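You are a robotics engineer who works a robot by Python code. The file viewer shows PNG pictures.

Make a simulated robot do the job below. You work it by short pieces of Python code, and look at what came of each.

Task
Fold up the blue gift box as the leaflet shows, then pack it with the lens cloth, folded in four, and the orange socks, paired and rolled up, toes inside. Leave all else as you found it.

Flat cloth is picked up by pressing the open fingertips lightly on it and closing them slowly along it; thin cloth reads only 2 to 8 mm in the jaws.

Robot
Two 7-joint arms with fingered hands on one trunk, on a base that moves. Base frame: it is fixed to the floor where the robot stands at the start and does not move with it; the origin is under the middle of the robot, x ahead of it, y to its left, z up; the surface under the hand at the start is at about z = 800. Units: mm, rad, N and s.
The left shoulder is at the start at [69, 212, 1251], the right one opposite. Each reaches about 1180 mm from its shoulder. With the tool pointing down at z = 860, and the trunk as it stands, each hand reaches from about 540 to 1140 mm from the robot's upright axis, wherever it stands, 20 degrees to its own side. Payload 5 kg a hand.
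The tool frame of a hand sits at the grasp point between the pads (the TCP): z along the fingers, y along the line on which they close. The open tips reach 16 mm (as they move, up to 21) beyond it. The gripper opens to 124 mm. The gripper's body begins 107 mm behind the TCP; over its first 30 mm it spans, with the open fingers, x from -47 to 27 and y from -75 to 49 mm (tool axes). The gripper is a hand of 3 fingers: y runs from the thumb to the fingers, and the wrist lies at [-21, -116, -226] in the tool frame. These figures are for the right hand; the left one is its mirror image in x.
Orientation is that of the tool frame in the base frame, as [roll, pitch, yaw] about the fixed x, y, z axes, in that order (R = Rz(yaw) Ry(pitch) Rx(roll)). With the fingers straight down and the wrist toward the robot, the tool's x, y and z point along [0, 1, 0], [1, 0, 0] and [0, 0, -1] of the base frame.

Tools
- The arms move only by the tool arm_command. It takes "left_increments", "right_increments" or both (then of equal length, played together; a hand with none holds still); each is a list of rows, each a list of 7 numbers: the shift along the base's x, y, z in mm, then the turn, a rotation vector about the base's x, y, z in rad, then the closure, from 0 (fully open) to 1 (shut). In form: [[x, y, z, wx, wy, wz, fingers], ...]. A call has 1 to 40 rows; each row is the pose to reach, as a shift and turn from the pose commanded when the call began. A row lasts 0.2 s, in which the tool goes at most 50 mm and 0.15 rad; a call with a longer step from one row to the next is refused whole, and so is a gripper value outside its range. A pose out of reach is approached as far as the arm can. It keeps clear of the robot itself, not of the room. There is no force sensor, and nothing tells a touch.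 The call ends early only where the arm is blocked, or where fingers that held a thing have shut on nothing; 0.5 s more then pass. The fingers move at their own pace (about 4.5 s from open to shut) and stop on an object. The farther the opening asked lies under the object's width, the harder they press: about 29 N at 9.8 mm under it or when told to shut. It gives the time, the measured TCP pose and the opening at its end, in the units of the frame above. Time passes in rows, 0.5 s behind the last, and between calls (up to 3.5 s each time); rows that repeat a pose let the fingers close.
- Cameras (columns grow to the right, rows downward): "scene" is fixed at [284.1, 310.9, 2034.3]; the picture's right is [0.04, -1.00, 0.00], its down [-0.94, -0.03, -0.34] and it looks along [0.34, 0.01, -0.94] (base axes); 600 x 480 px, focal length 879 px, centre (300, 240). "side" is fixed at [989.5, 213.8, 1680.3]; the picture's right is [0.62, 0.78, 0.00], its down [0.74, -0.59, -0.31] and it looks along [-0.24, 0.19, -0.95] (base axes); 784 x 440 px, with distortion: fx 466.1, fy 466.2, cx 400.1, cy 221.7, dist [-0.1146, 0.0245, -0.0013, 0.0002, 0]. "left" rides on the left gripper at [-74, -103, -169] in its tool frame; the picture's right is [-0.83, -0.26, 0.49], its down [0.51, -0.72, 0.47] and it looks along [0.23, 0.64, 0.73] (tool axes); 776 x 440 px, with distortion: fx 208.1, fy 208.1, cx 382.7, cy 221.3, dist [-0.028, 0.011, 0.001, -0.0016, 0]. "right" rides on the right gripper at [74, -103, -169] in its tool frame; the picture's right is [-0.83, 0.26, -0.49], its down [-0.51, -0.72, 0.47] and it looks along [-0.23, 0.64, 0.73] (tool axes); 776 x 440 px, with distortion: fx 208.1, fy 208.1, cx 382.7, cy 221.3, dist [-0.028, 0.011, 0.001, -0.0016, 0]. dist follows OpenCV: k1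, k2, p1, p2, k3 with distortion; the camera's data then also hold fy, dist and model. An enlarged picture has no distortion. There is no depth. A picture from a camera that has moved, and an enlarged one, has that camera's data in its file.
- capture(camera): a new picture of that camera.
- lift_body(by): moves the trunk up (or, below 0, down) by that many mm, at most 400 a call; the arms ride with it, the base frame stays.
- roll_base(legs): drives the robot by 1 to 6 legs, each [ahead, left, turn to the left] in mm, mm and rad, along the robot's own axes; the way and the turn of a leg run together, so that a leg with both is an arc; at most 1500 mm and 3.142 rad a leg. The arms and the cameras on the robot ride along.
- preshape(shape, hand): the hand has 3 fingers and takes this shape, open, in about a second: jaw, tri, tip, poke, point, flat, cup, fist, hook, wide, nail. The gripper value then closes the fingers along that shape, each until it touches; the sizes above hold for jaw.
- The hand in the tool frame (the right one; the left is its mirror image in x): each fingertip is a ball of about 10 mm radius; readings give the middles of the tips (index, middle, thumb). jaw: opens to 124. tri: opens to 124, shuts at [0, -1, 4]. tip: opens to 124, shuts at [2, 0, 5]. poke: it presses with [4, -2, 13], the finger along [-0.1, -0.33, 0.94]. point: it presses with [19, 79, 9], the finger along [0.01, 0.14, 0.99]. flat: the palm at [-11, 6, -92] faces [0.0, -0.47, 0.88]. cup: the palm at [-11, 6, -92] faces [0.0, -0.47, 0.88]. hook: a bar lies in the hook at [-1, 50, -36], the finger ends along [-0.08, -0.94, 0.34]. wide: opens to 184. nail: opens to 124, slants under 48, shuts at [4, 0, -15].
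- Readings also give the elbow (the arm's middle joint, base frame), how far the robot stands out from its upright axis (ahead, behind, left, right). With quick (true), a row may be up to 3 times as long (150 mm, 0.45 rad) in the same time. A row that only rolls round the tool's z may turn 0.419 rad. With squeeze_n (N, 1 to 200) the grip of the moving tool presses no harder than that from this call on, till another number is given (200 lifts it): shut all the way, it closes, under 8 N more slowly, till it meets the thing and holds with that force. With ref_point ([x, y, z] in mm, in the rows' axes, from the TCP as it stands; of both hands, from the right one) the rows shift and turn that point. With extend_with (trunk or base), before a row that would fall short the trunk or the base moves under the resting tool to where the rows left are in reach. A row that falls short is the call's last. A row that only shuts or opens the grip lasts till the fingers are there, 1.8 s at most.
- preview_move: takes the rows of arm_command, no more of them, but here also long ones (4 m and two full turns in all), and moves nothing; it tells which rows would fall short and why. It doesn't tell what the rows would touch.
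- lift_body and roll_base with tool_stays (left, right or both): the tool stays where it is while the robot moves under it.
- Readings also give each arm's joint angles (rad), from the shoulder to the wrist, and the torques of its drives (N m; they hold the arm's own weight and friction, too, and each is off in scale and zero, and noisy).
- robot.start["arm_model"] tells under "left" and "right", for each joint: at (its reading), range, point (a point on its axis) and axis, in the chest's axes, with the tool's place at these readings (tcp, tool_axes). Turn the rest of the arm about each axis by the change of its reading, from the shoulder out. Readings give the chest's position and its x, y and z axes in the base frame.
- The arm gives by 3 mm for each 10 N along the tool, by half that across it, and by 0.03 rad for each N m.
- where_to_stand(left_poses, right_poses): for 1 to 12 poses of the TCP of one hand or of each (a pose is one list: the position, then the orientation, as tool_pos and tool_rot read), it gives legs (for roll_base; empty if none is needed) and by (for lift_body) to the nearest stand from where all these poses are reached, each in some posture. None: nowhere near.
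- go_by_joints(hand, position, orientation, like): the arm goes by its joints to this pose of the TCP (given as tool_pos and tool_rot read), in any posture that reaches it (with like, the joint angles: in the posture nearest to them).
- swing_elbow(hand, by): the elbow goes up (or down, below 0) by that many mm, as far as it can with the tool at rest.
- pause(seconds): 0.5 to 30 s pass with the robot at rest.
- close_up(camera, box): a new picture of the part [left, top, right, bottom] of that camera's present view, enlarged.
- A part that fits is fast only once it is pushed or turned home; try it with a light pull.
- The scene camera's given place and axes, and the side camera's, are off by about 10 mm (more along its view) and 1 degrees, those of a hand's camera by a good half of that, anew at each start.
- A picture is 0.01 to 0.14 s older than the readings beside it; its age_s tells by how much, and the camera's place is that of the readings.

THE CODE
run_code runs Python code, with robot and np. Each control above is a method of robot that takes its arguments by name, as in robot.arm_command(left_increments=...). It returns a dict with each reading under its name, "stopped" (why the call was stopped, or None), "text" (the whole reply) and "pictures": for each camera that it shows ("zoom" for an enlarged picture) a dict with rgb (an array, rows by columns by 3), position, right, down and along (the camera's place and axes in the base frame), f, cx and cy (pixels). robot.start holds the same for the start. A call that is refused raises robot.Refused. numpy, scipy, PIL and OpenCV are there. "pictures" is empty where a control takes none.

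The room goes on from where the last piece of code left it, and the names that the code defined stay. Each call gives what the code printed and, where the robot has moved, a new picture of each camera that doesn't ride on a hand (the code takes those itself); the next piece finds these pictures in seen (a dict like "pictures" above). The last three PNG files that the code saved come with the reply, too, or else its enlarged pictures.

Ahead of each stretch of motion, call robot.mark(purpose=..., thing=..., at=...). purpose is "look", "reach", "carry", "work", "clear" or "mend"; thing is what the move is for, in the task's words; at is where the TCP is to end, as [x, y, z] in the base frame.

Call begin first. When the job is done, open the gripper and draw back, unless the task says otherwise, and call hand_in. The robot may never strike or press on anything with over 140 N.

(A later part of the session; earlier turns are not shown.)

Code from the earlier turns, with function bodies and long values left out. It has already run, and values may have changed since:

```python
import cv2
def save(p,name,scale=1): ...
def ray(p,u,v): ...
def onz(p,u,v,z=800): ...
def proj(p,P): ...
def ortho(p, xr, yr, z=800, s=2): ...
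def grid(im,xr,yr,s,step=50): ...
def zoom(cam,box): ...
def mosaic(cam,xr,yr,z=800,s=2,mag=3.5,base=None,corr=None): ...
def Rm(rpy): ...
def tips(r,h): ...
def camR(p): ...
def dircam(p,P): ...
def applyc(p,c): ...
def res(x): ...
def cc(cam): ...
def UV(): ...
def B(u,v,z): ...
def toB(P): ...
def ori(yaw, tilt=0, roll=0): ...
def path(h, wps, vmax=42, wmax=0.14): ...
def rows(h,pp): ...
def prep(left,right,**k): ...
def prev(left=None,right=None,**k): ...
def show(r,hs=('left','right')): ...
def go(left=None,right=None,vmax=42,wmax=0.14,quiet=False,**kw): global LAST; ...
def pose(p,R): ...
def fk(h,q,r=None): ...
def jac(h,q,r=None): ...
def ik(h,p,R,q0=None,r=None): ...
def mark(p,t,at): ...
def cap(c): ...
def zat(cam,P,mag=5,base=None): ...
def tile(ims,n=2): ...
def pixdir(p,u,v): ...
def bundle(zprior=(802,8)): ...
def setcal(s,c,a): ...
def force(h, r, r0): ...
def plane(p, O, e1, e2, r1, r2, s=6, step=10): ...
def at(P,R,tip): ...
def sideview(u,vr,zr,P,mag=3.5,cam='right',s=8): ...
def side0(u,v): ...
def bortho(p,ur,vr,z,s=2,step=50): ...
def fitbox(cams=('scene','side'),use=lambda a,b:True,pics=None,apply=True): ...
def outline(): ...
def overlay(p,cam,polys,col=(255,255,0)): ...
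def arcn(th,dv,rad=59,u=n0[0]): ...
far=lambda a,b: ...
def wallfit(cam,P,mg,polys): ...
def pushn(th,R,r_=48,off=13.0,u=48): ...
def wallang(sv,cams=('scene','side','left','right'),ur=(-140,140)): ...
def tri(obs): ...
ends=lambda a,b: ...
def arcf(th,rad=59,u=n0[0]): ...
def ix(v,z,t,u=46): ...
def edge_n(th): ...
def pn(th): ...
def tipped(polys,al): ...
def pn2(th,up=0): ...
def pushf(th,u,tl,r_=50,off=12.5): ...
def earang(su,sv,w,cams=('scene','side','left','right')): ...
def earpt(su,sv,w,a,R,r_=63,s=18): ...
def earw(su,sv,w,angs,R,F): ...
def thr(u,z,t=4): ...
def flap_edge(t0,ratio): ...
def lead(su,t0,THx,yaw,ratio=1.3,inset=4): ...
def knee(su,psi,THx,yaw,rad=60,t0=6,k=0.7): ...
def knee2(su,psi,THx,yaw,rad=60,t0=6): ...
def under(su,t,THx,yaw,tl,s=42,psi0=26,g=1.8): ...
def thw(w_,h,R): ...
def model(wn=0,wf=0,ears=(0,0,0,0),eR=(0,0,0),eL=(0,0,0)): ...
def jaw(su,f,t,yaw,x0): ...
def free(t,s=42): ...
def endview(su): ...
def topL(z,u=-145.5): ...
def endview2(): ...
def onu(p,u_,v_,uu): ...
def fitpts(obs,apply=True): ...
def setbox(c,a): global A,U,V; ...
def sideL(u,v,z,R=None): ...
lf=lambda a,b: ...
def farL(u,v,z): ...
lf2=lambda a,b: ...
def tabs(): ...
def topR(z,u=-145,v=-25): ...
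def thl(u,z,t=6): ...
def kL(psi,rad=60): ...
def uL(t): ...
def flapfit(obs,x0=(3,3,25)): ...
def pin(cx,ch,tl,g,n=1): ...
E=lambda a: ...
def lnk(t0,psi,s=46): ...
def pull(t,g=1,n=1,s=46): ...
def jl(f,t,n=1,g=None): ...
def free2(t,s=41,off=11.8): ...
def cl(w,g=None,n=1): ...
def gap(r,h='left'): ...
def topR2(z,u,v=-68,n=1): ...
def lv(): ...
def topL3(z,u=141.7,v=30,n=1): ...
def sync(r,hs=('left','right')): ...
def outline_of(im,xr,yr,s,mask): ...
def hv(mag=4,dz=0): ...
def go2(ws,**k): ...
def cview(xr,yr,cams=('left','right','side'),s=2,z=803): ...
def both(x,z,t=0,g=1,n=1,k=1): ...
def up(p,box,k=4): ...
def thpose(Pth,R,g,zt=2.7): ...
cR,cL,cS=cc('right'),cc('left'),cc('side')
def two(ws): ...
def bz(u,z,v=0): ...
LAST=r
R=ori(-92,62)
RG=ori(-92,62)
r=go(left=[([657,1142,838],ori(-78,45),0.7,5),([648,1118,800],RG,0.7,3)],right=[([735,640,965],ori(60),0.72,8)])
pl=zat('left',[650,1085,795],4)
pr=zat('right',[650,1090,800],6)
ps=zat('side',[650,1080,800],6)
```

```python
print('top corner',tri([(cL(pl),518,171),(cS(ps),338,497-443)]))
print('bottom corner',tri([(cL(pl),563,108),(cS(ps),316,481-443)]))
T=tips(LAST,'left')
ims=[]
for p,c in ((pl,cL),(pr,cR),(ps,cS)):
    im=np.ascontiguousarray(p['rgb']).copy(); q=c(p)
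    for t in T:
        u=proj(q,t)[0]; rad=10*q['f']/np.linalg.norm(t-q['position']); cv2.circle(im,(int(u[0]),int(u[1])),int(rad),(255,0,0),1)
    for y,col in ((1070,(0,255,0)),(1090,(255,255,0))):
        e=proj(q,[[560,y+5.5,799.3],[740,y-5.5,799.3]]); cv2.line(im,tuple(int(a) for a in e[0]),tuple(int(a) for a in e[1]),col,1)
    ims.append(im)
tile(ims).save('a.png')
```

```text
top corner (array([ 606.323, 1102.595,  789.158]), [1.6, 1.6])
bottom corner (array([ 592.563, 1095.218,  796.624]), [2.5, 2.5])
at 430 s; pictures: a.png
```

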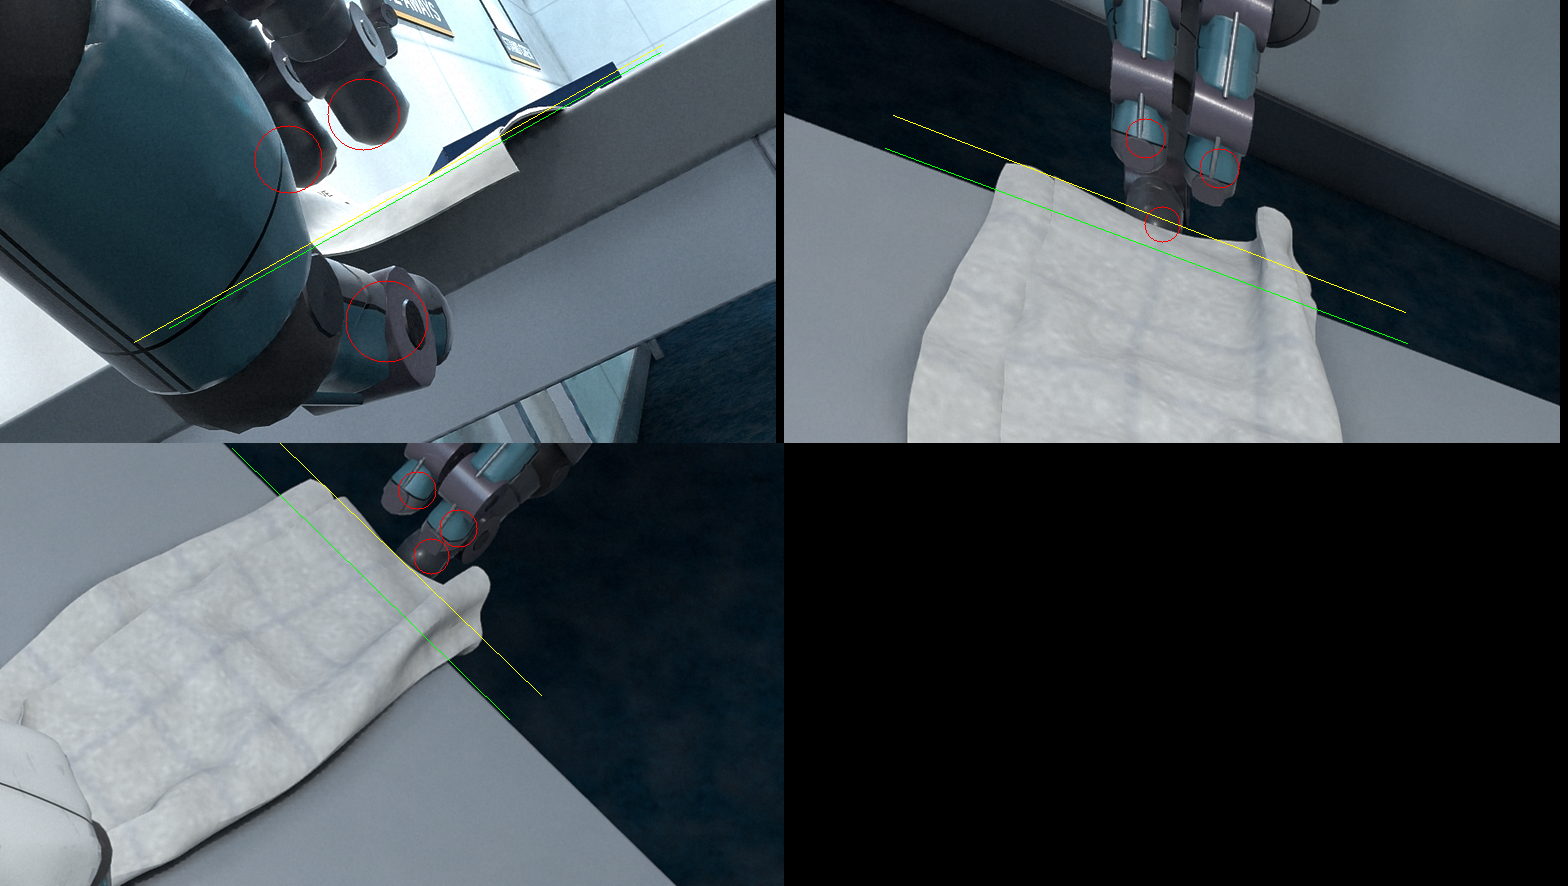

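```python
mark('reach','lens cloth: grip the overhanging end flat',[648,1084,811])
w=[thpose([648,1110,771],RG,0.7,3),thpose([648,1095,773],RG,0.7,3),thpose([648,1093,790],RG,0.7,3),thpose([648,1090,803],RG,0.72,3)]
prev(left=w)
r=go(left=w); print(tips(r,'left'))
tile([zat('left',[650,1085,810],4),zat('right',[650,1090,810],6),zat('side',[650,1080,810],6)]).save('a.png')
```

```text
4 rows: every row is in reach
left fingertips at the last pose, as now bent (base frame): [[638.0, 1063.0, 851.0], [663.0, 1062.0, 851.0], [648.0, 1091.0, 801.0]]
t 431.8
left [647.6, 1080.3, 828.4] err [-0.   0.5 -0.2] [ 0.005 -0.004 -0.001] w 34.8 tips [[-8.6, 26.3, 5.7], [15.9, 26.4, 4.9], [-0.5, -28.2, 3.0]] 
   q [-1.11, 2.436, 0.386, 1.299, 0.822, 1.623, 0.457] tau [37.7, -2.36, 5.8, -5.16, -0.04, 1.92, 0.14]
[[ 638.294 1063.131  848.815]
 [ 662.8   1062.906  849.38 ]
 [ 647.592 1091.042  802.149]]
at 432 s; pictures: scene, side, a.png
```

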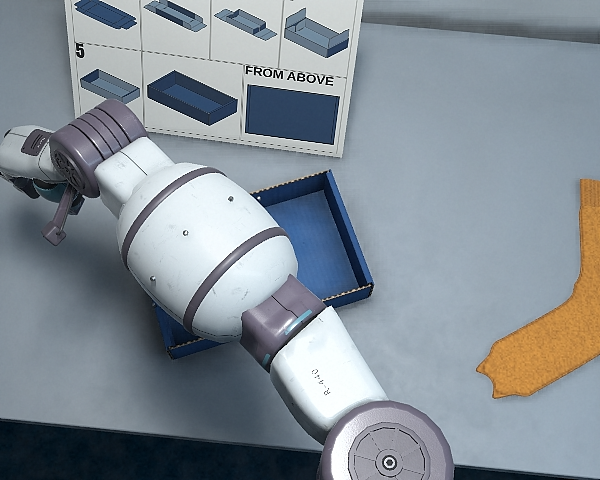

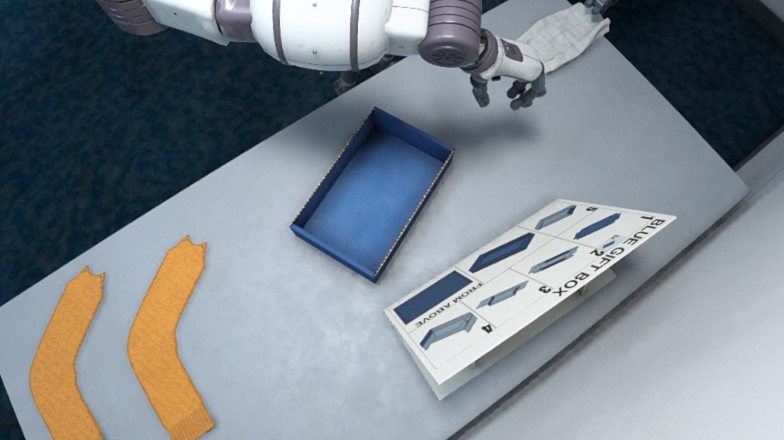

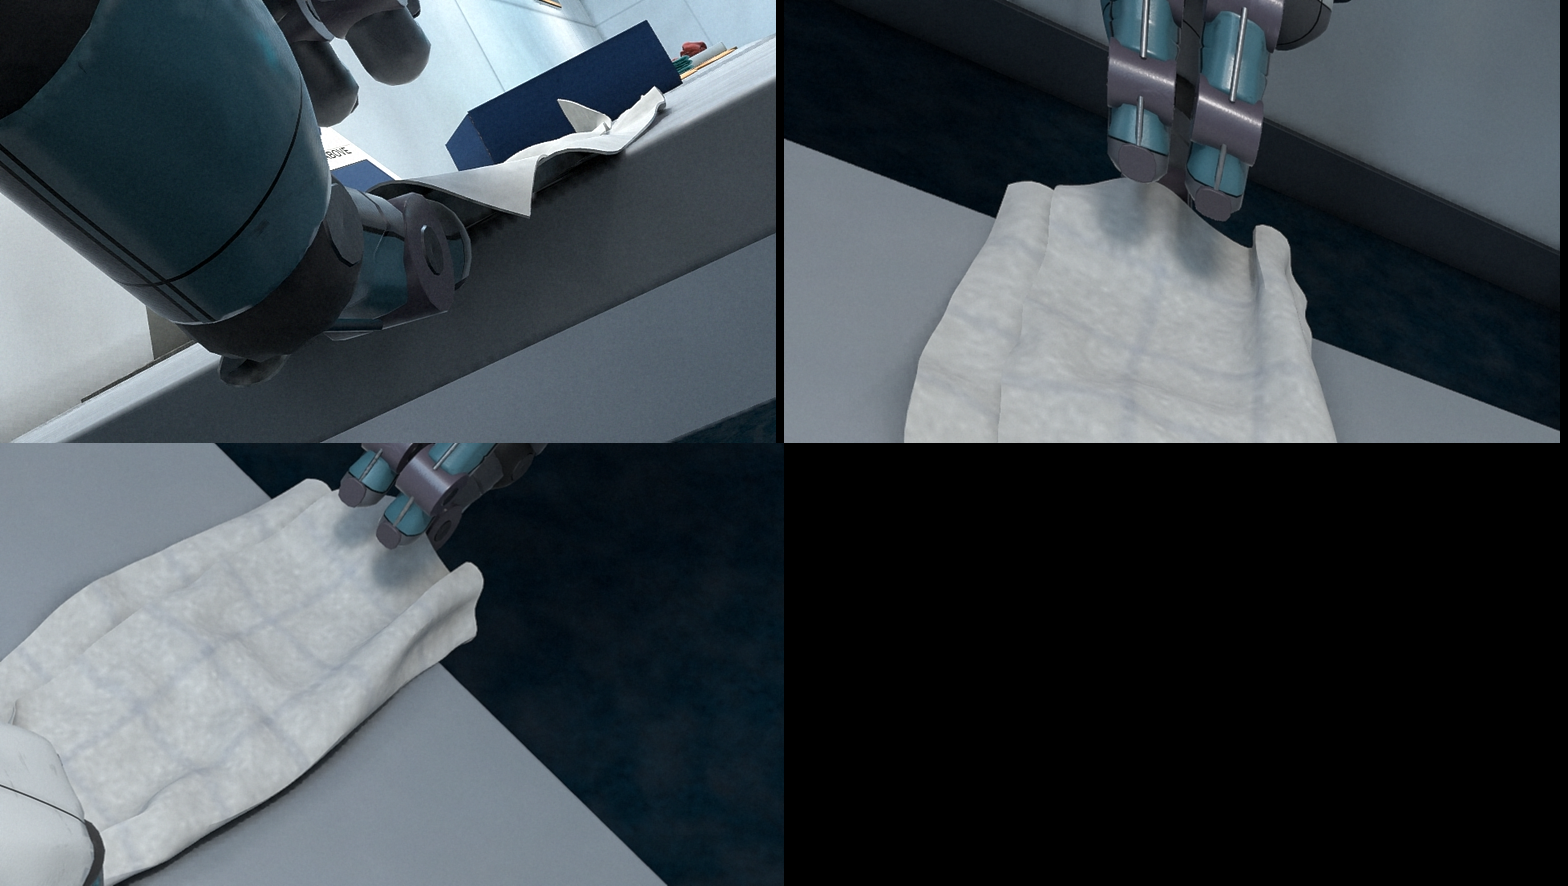

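```python
w=[thpose([648,1089,804+i*0.3],RG,g,3) for i,g in enumerate(np.linspace(0.76,1.0,7))]
w.append((None,None,1.0,2))
r=go(left=w,squeeze_n=20); print(tips(r,'left'))
mark('carry','lens cloth: lift the doubled strip by its end',[648,1070,860])
r=go(left=[([648,1082,830],RG,1,1),([648,1068,862],ori(-92,52),1,2)])
tile([zat('left',[650,1060,850],3),zat('right',[650,1040,830],5),zat('side',[650,1020,830],4)]).save('a.png')
```

```text
t 435.2
left [647.6, 1088.3, 813.1] err [-0.4 -0.3  0.2] [ 0.003 -0.004 -0.001] w 0.0 tips [[-10.5, 3.9, 4.7], [16.0, 1.8, 5.2], [1.6, -10.2, 4.5]] 
   q [-1.15, 2.443, 0.394, 1.251, 0.822, 1.648, 0.457] tau [37.99, -3.59, 5.85, -5.32, 0.13, 1.57, 0.0]
[[ 636.887 1082.697  814.274]
 [ 663.397 1082.294  812.293]
 [ 649.274 1089.095  801.991]]
t 436.4
left [647.8, 1068.2, 861.9] err [-0.2  0.2 -0.1] [-0.    -0.002  0.001] w 0.0 tips [[-9.5, 2.9, 4.7], [15.2, 1.8, 5.4], [2.2, -10.0, 3.7]] 
   q [-0.93, 2.384, 0.36, 1.468, 0.724, 1.388, 0.513] tau [36.42, 1.92, 7.5, -4.45, 0.19, 1.85, 0.12]
at 437 s; pictures: scene, side, a.png
```

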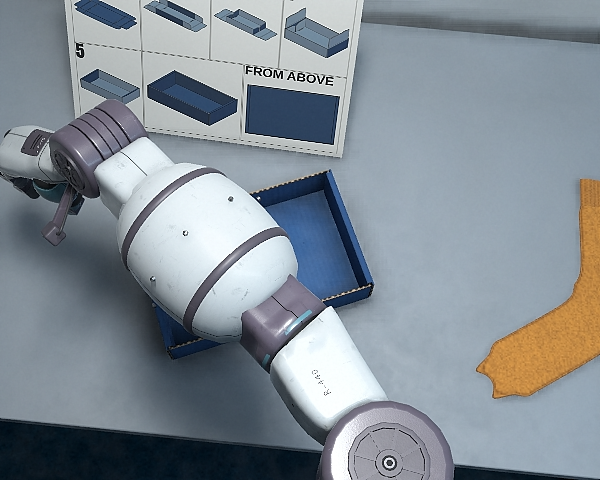

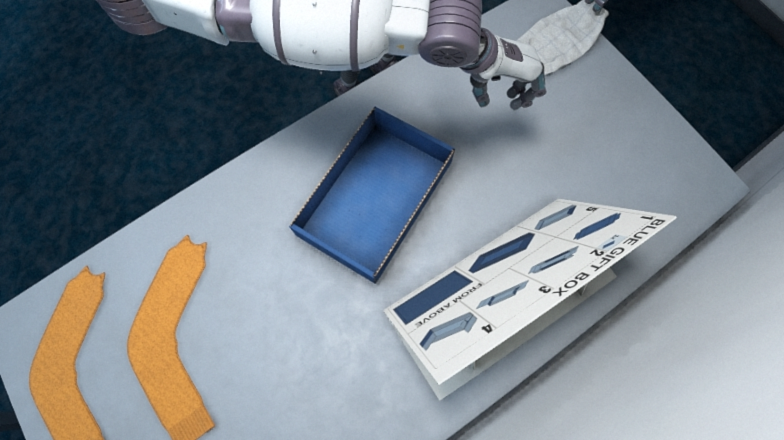

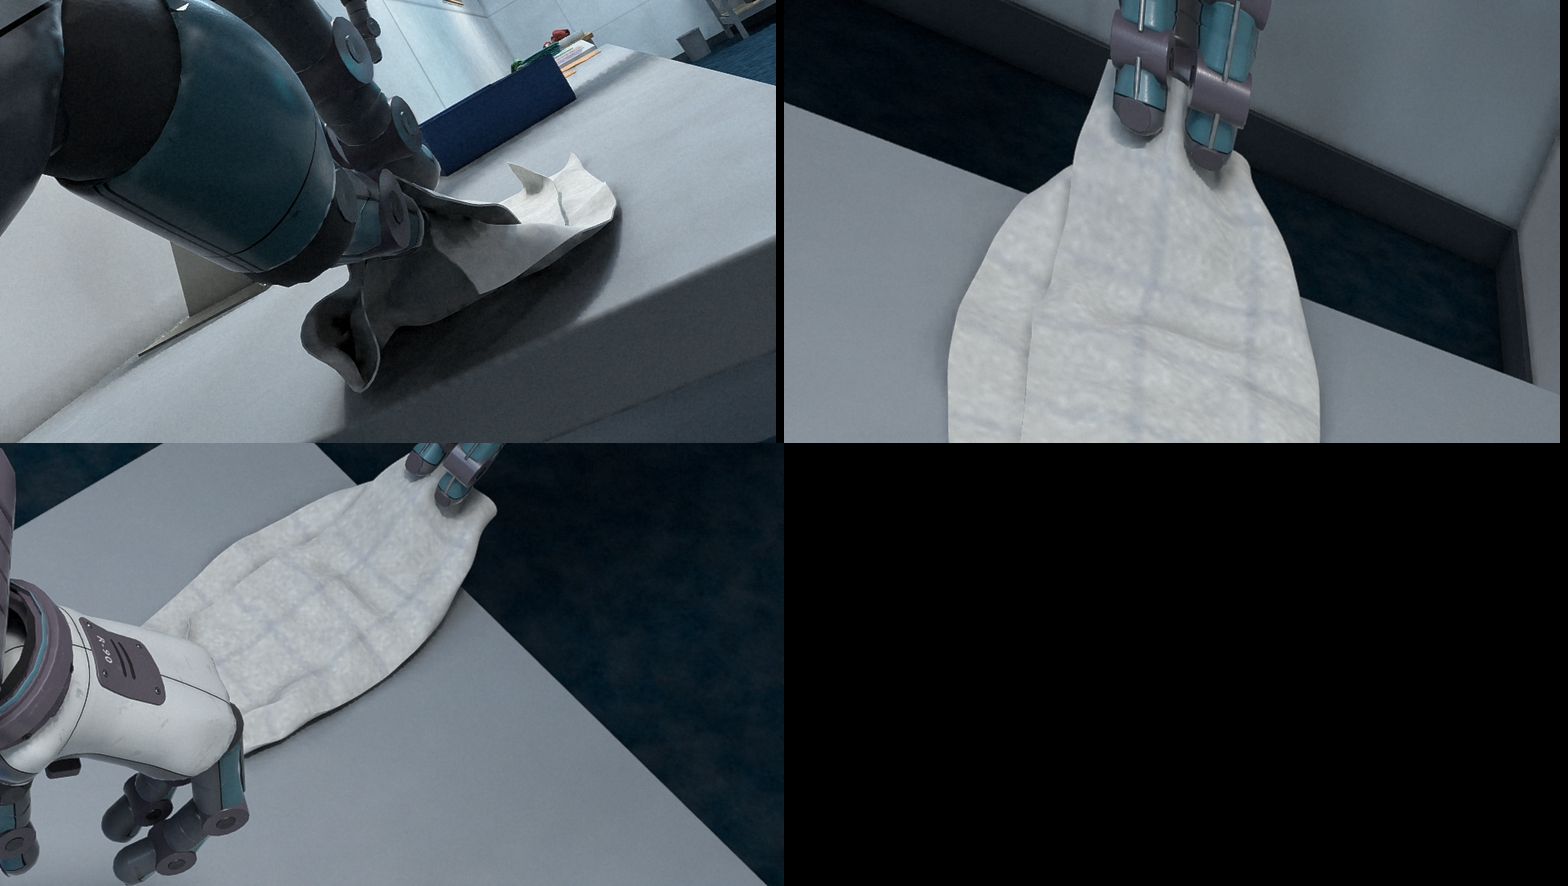

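```python
yb=-69.5
mark('carry','lens cloth: lift the doubled strip',[690,1000,1130])
w=[([648,1040,930],ori(-92,30),1,3),([652,1005,1020],ori(-88,10),1,3),([690,1000,1130],ori(yb,0),1,4)]
prev(left=w)
r=go(left=w)
tile([zat('left',[690,1000,1000],2),zat('right',[690,1000,980],1.8),zat('side',[690,1000,900],3),cap('right')]).save('a.png')
```

```text
10 rows: every row is in reach
left fingertips at the last pose, as now bent (base frame): [[682.0, 994.0, 1125.0], [705.0, 1002.0, 1125.0], [689.0, 1009.0, 1126.0]]
t 440.2
left [689.9, 1000.0, 1129.6] err [-0.1  0.  -0.4] [-0.003 -0.003 -0.002] w 0.0 tips [[-9.9, 4.0, 5.4], [15.8, 3.0, 4.2], [2.2, -9.5, 3.6]] 
   q [-0.119, 2.545, 0.386, 1.897, -0.159, 0.571, 2.002] tau [31.33, 10.22, 9.73, -10.73, -0.1, -0.51, 0.03]
at 441 s; pictures: scene, side, a.png
```

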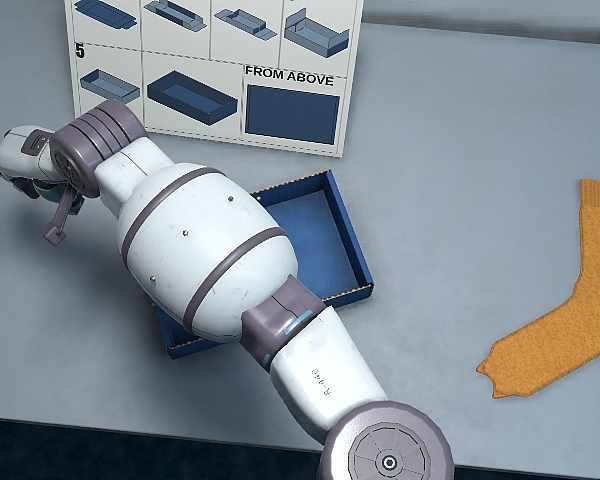

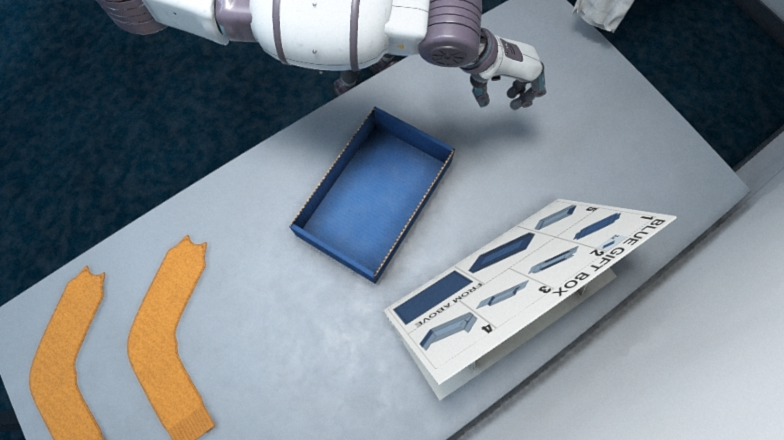

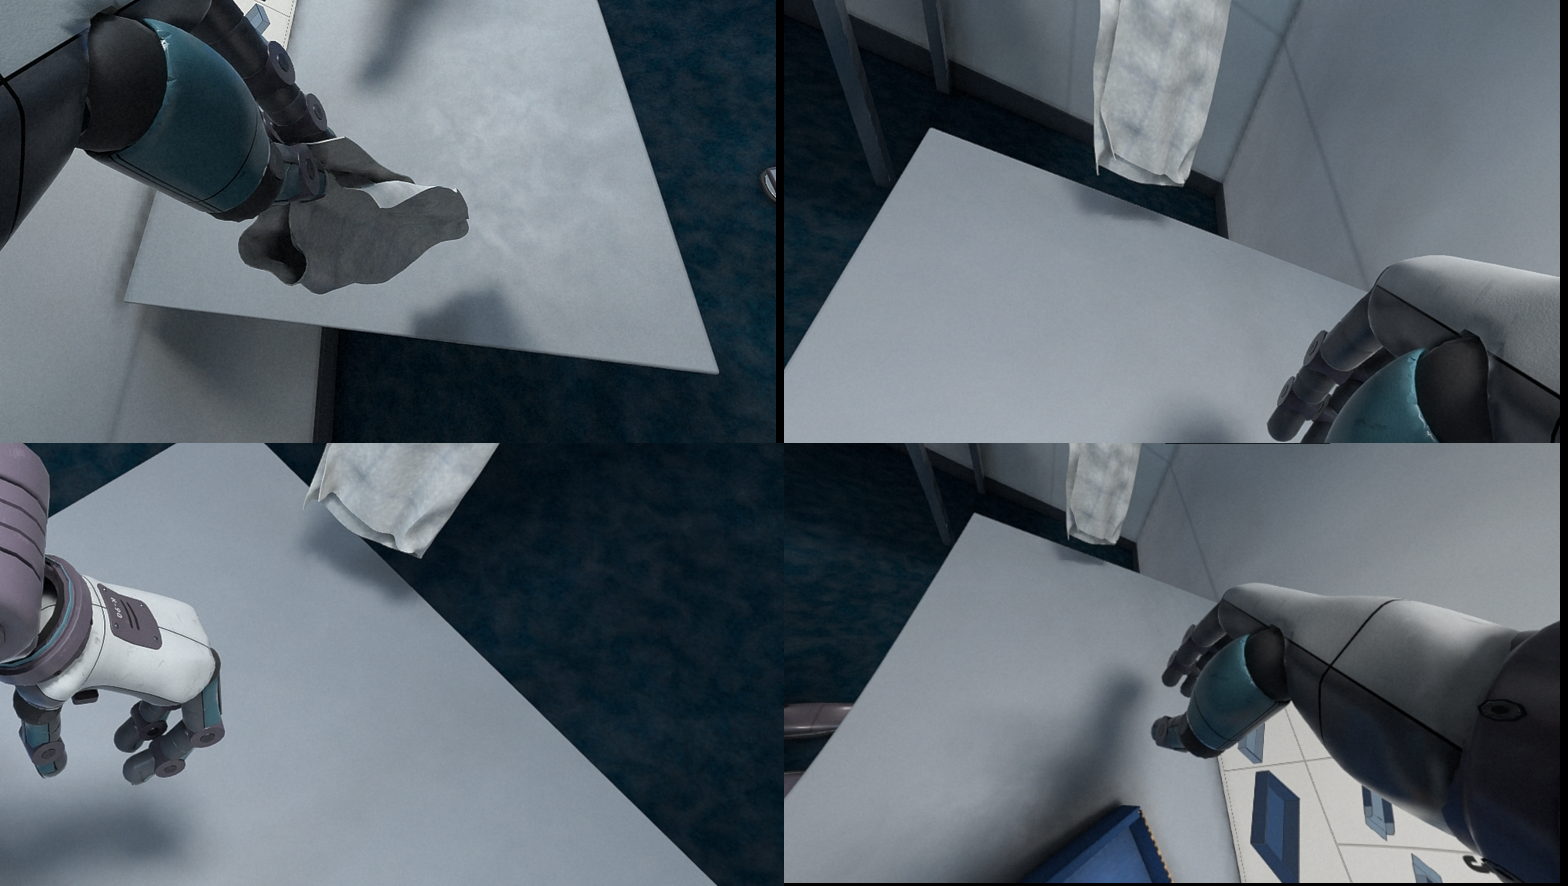

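```python
for base in ((0,222),(-60,120)):
    dB=np.array([20.4-base[0],840.7-base[1],0])
    bz=lambda u,z,v=0: np.array(B(u,v,z))+dB
    print(base)
    prev(left=[(bz(-15,1060),ori(yb,0),1),(bz(110,920),ori(yb,10),1),(bz(60,895),ori(yb,-15),1),(bz(5,826),ori(yb,-30),1),(bz(-30,850),ori(yb,-25),1)],vmax=60,wmax=0.2)
```

```text
(0, 222)
12 rows: every row is in reach
left fingertips at the last pose, as now bent (base frame): [[718.0, 968.0, 844.0], [741.0, 977.0, 844.0], [725.0, 983.0, 850.0]]
(-60, 120)
13 rows: every row is in reach
left fingertips at the last pose, as now bent (base frame): [[778.0, 1070.0, 844.0], [801.0, 1079.0, 844.0], [785.0, 1085.0, 850.0]]
at 444 s; pictures: scene, side
```

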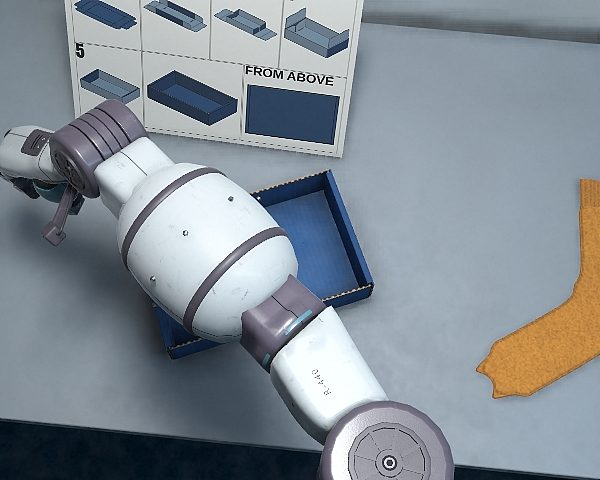

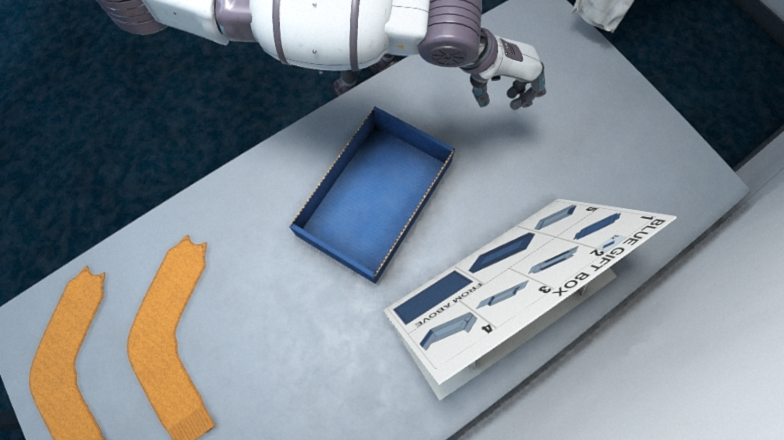

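```python
mark('carry','lens cloth: to the box',[680,360,1130])
r=robot.roll_base(legs=[[-10,-640,0]]); LAST=r; sync(r); print(r['stopped'],r['robot x, y, heading'],r['left_tool_pos'],r['left_tool_rot'],r['right_tool_pos'],r['left_width'])
pl=cap('left'); pr=cap('right')
tile([zat('left',[690,370,900],2),zat('right',[690,370,930],1.8),zat('side',[690,370,900],2.5),zat('scene',[690,370,900],2)]).save('a.png')
```

```text
None [3.0, 190.8, -0.018] [676.7, 337.8, 1130.1] [3.14, -0.003, 0.337] [716.3, -22.9, 963.9] 0.0
at 451 s; pictures: scene, side, a.png
```

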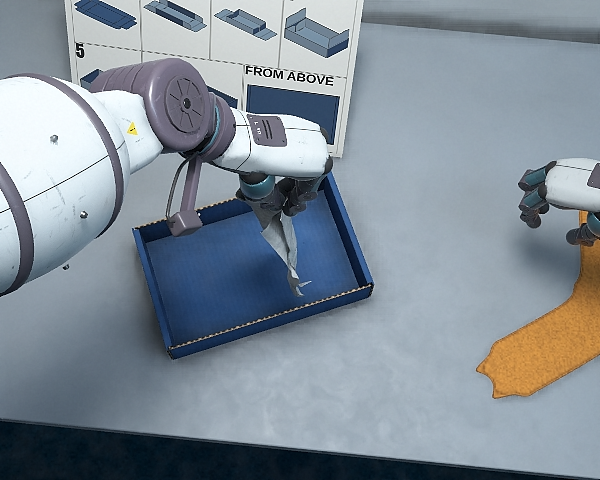

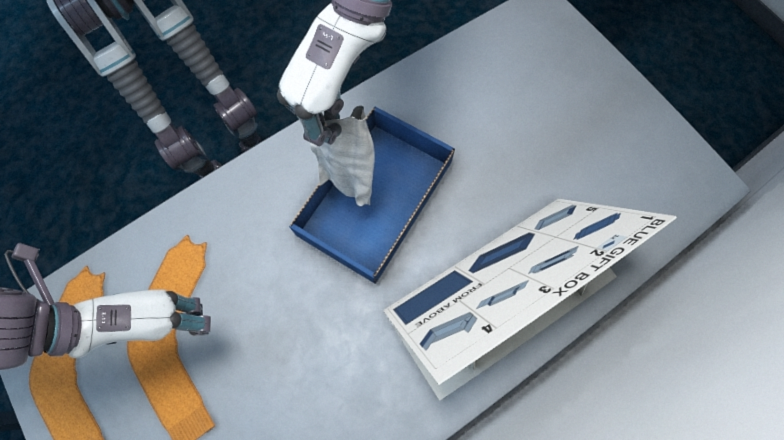

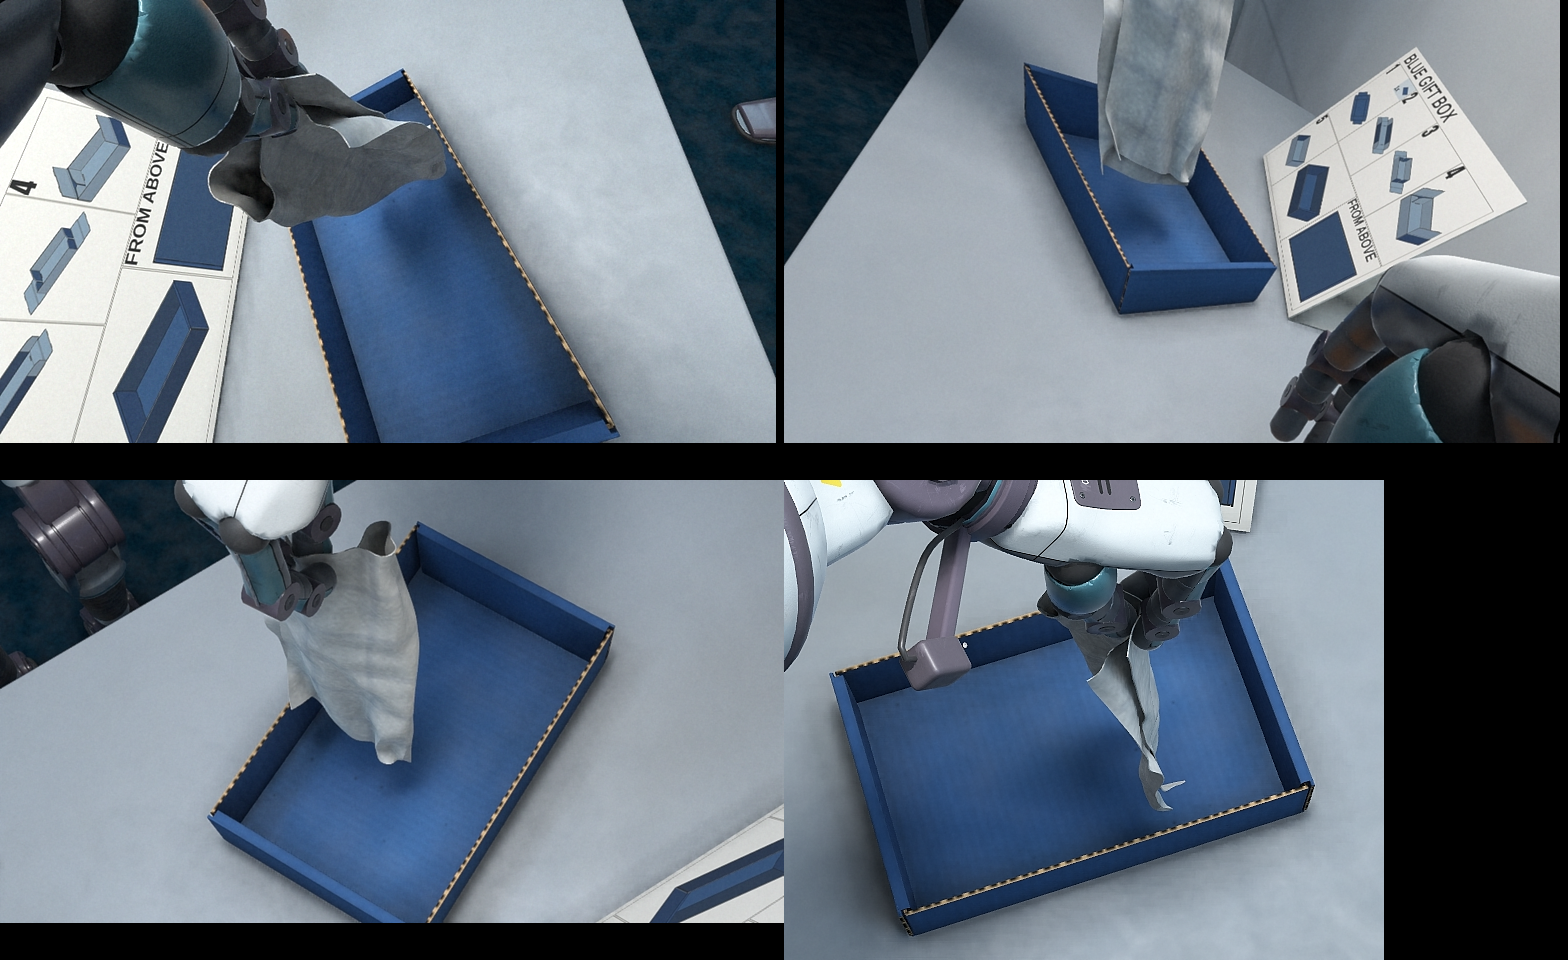

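```python
pl=zat('left',[690,370,900],2); pr=zat('right',[690,370,930],1.8); ps=zat('side',[690,370,900],2.5); pc=zat('scene',[690,370,900],2); cC=cc('scene')
nb=tri([(cR(pr),1101-784,174),(cS(ps),291,708-480),(cC(pc),1172-784,810-480)]); fb=tri([(cR(pr),1186-784,185),(cS(ps),411,763-480)])
print(nb,toB(nb[0])); print(fb,toB(fb[0])); print('tcp',toB(LAST['left_tool_pos']))
ims=[]
for p,c in ((pl,cL),(pr,cR),(ps,cS),(pc,cC)):
    im=np.ascontiguousarray(p['rgb']).copy(); q=c(p)
    for z,col in ((802,(0,255,0)),(866,(255,255,0))):
        e=proj(q,[B(a,b,z) for a,b in ((141,91),(141,-91),(-141,-91),(-141,91))]); cv2.polylines(im,[e.astype(np.int32)],True,col,1)
    ims.append(im)
tile(ims).save('a.png')
```

```text
(array([633.349, 308.379, 882.309]), [1.7, 1.8, 1.1]) [-46.991 -84.601 882.309]
(array([724.325, 355.55 , 874.674]), [1.6, 1.6]) [-34.697  17.136 874.674]
tcp [ -34.63   -33.688 1130.1  ]
at 456 s; pictures: a.png
```

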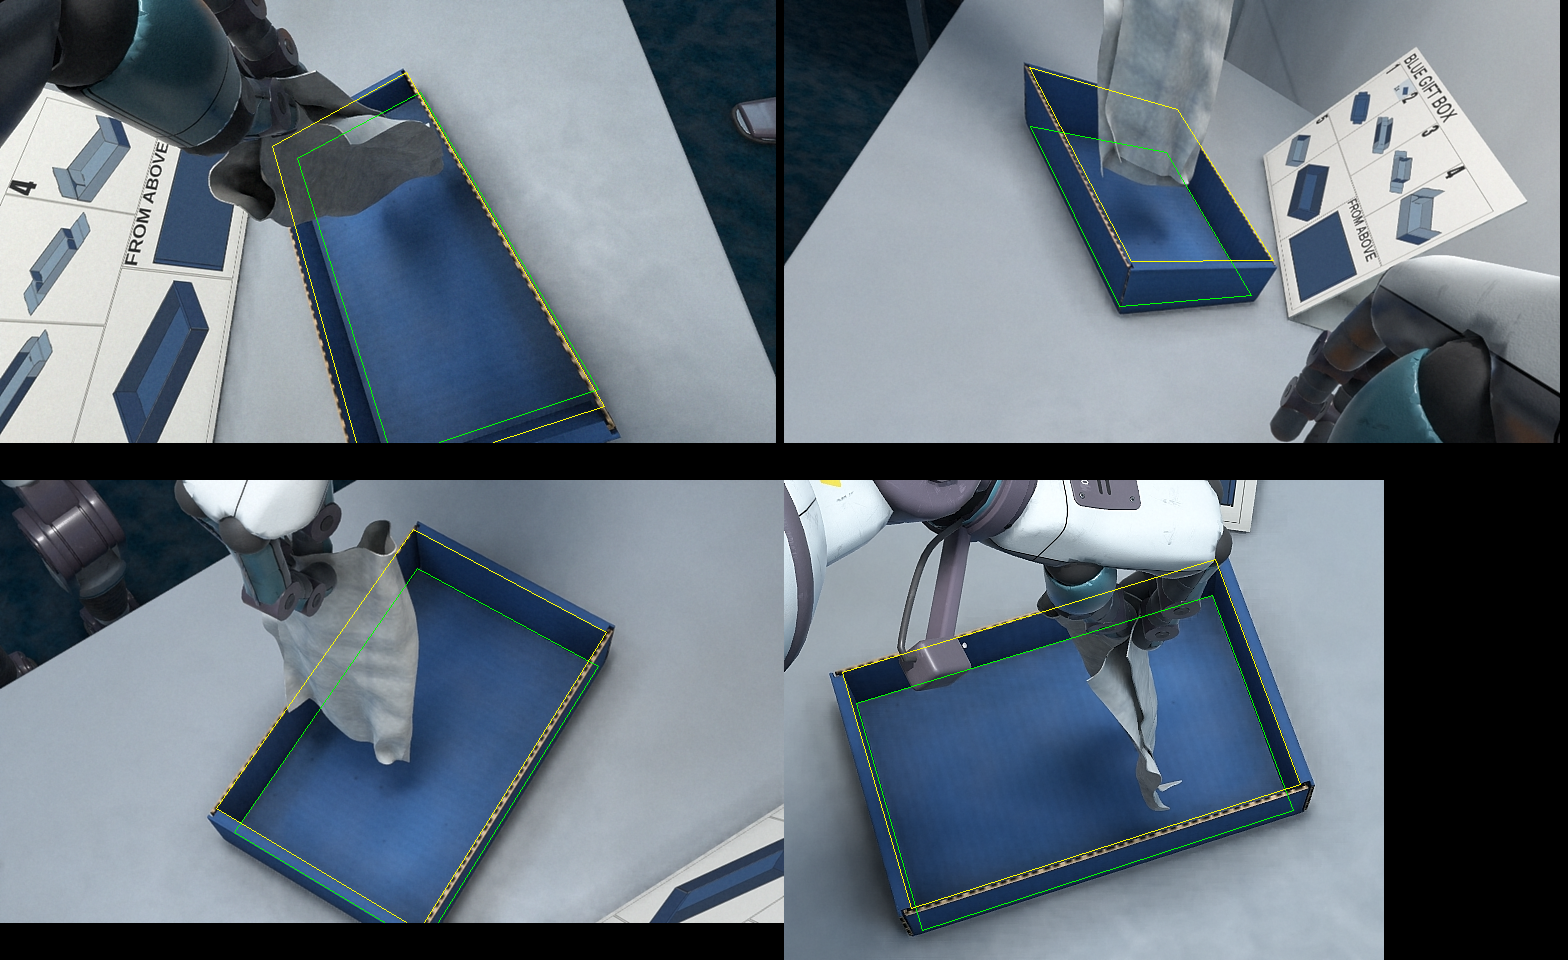

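```python
mark('work','lens cloth: lay the first half in the box',B(100,0,935))
r=go(left=[(B(-28,-4,1085),ori(yb,0),1,2),(B(-14,0,1052),ori(yb,2),1,2),(B(45,0,995),ori(yb,6),1,3),(B(100,0,938),ori(yb,6),1,3)])
def boxv(u=40,z=850,m=(2,3,3,2.4)):
    P=B(u,0,z); return tile([zat('left',P,m[0]),zat('right',P,m[1]),zat('side',P,m[2]),zat('scene',P,m[3])])
boxv().save('a.png')
```

```text
t 458.7
left [661.7, 477.4, 938.1] err [0.6 1.7 0.1] [ 0.003  0.003 -0.004] w 0.0 tips [[-9.9, 4.0, 5.4], [15.8, 3.0, 4.2], [2.2, -9.5, 3.6]] 
   q [-0.473, 2.094, 0.496, 1.864, -0.525, 0.532, 1.885] tau [29.67, 14.49, 13.27, -3.11, -0.21, -0.29, 0.1]
at 459 s; pictures: scene, side, a.png
```

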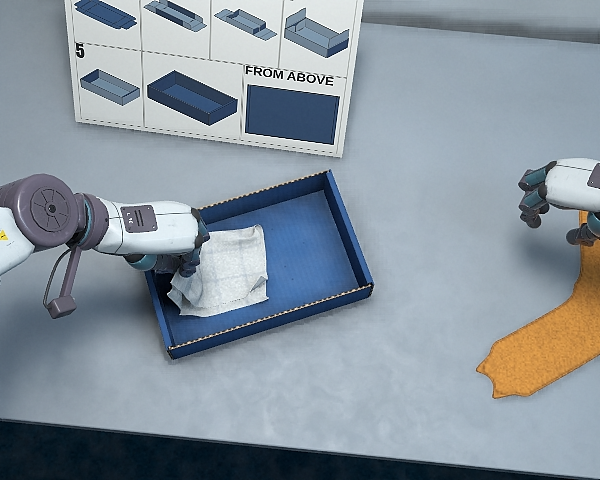

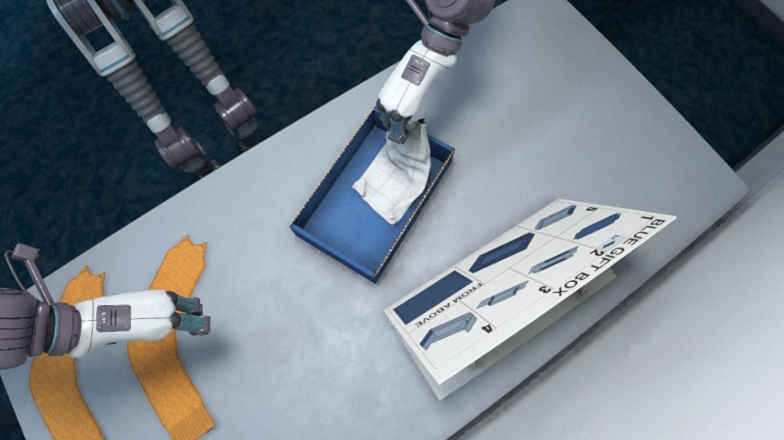

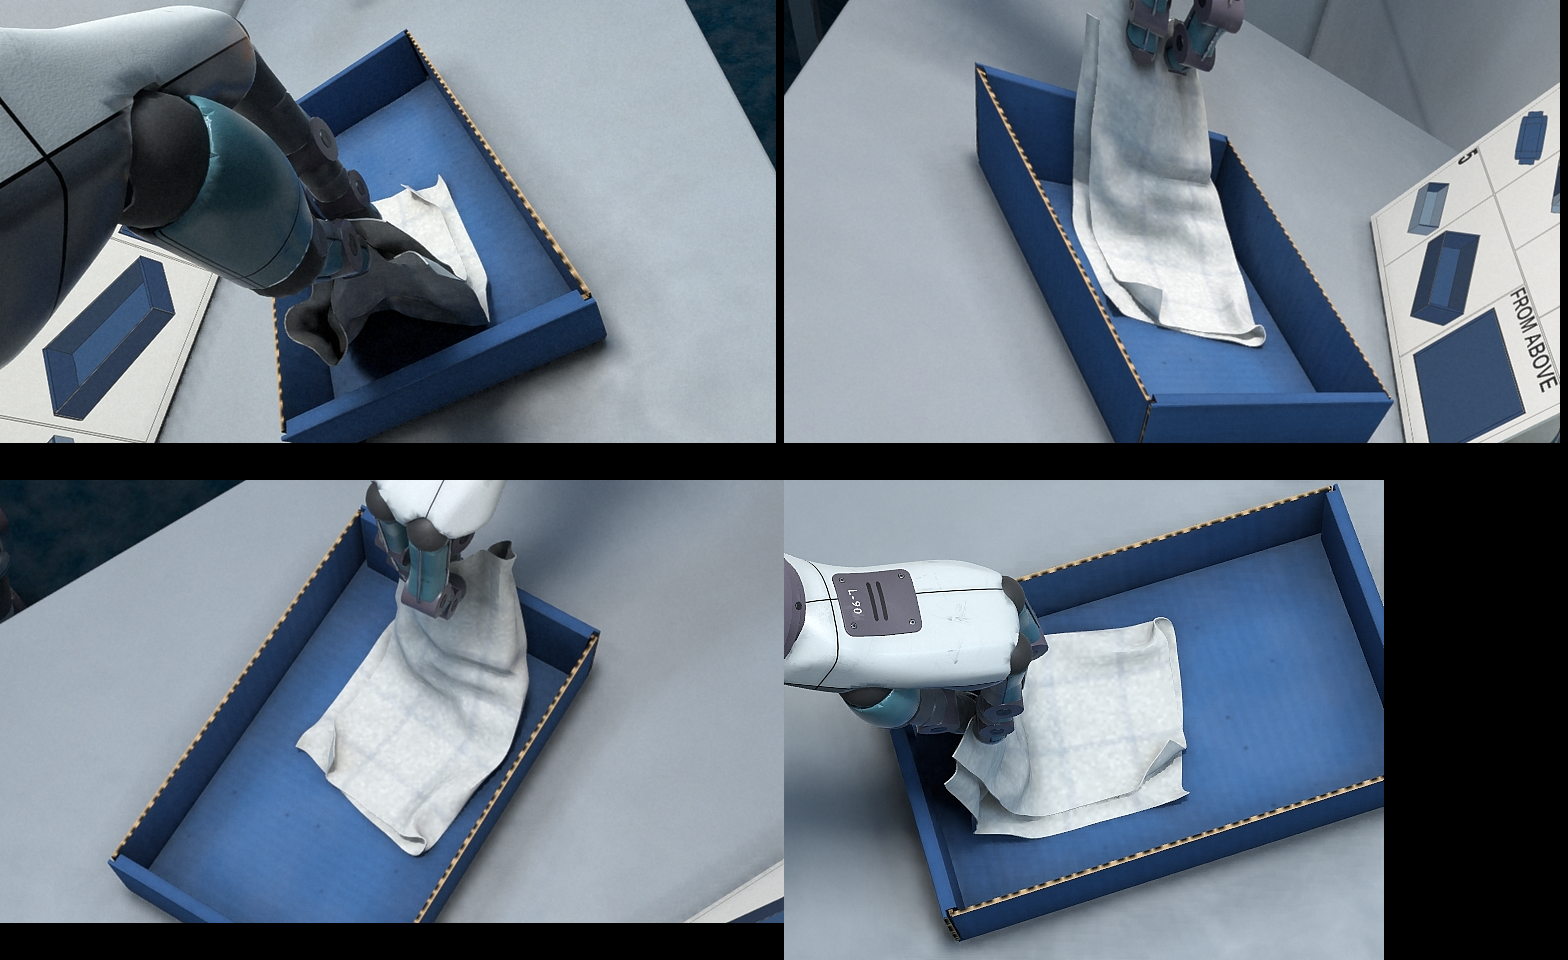

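```python
def bview(cams=('scene','side','right'),ur=(-150,150),vr=(-100,100),z=805,s=2.2,mag=3.5):
    us=np.arange(ur[1],ur[0],-1/s); vs=np.arange(vr[1],vr[0],-1/s); Vv,Uu=np.meshgrid(vs,us,indexing='ij')
    o=np.array(B(0,0,z)); eu=np.array(B(1,0,z))-o; ev=np.array(B(0,1,z))-o
    P=o+Uu.reshape(-1,1)*eu+Vv.reshape(-1,1)*ev; out=[]
    for c in cams:
        p=cc(c)(zat(c,B(np.mean(ur),np.mean(vr),z),{'scene':2.2,'side':2.6,'right':2.2,'left':1.5}[c]*mag/3.5)); q=proj(p,P).astype(np.float32)
        im=cv2.remap(np.ascontiguousarray(p['rgb']),q[:,0].reshape(Uu.shape),q[:,1].reshape(Uu.shape),cv2.INTER_LINEAR)
        for u in range(-150,151,50):
            cv2.putText(im,str(u),(int((ur[1]-u)*s)-10,12),0,0.4,(255,0,0),1)
            for v in range(-100,101,50): cv2.drawMarker(im,(int((ur[1]-u)*s),int((vr[1]-v)*s)),(255,0,0),cv2.MARKER_CROSS,6,1)
        for v in range(-50,51,50): cv2.putText(im,str(v),(2,int((vr[1]-v)*s)+4),0,0.4,(255,0,0),1)
        out.append(im)
    return tile(out)
bview(('scene','side','right','left')).save('a.png')
```

```text
at 459 s; pictures: a.png
```

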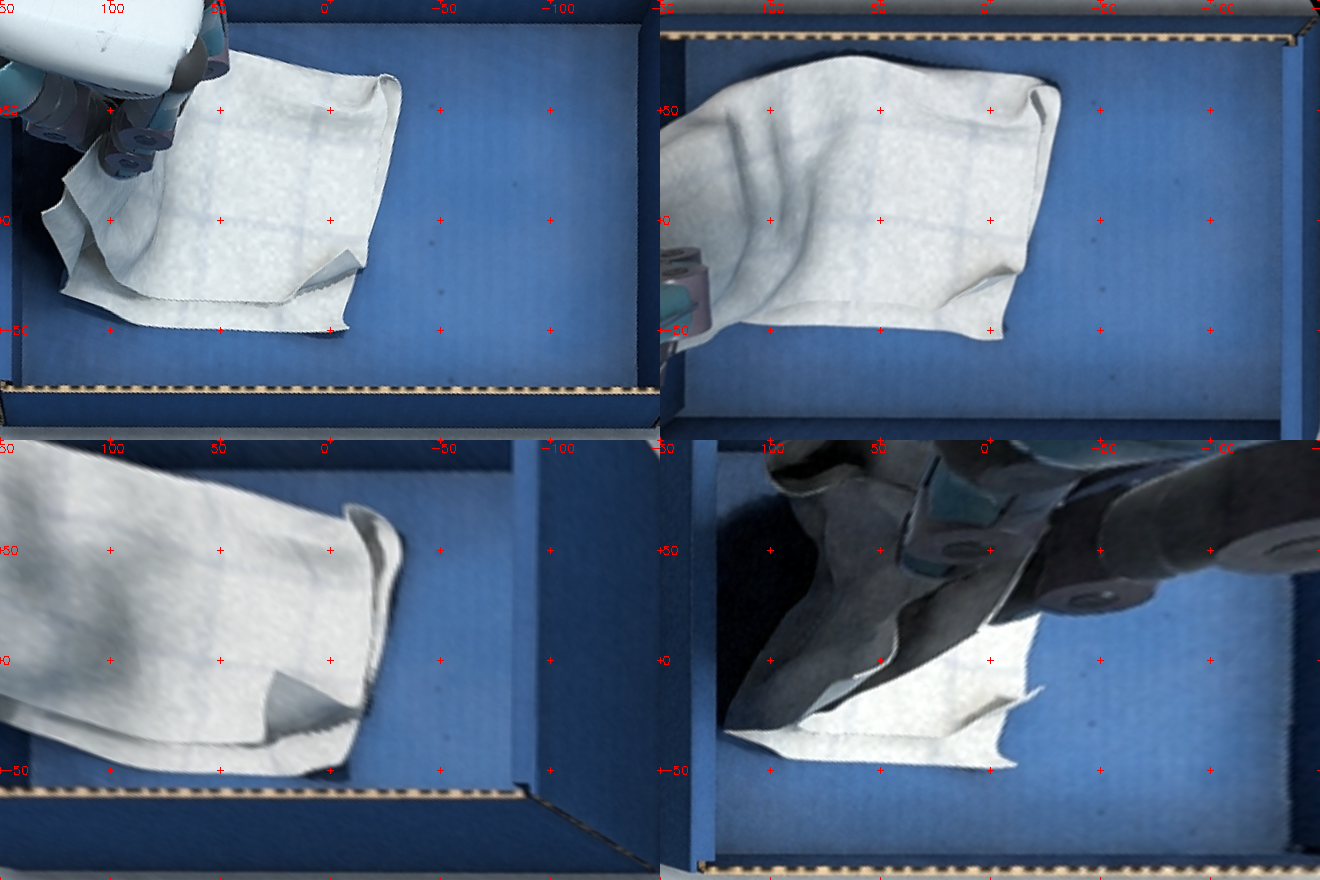

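```python
y2=-78
mark('work','lens cloth: second fold, in the box',B(6,9,830))
w=[(B(92,4,918),ori(-72,-4),1,2),(B(58,8,890),ori(-75,-15),1,2),(B(28,9,855),ori(y2,-25),1,2),(B(6,9,832),ori(y2,-30),1,2)]
prev(left=w)
r=go(left=w)
bview(('scene','side','right','left')).save('a.png'); boxv(40,820,(2.5,3,3.5,2.6)).save('b.png')
```

```text
8 rows: every row is in reach
left fingertips at the last pose, as now bent (base frame): [[693.0, 389.0, 826.0], [717.0, 395.0, 826.0], [703.0, 402.0, 833.0]]
t 461.4
left [702.9, 391.8, 831.4] err [ 0.5  1.  -0.6] [-0.    -0.     0.004] w 0.0 tips [[-11.0, 3.8, 4.8], [15.8, 3.0, 4.2], [2.2, -9.5, 3.6]] 
   q [-0.798, 2.562, 0.724, 1.665, -1.237, 0.792, 2.632] tau [40.69, 2.08, 11.15, -5.18, -0.76, -0.3, -0.02]
at 461 s; pictures: scene, side, a.png, b.png
```

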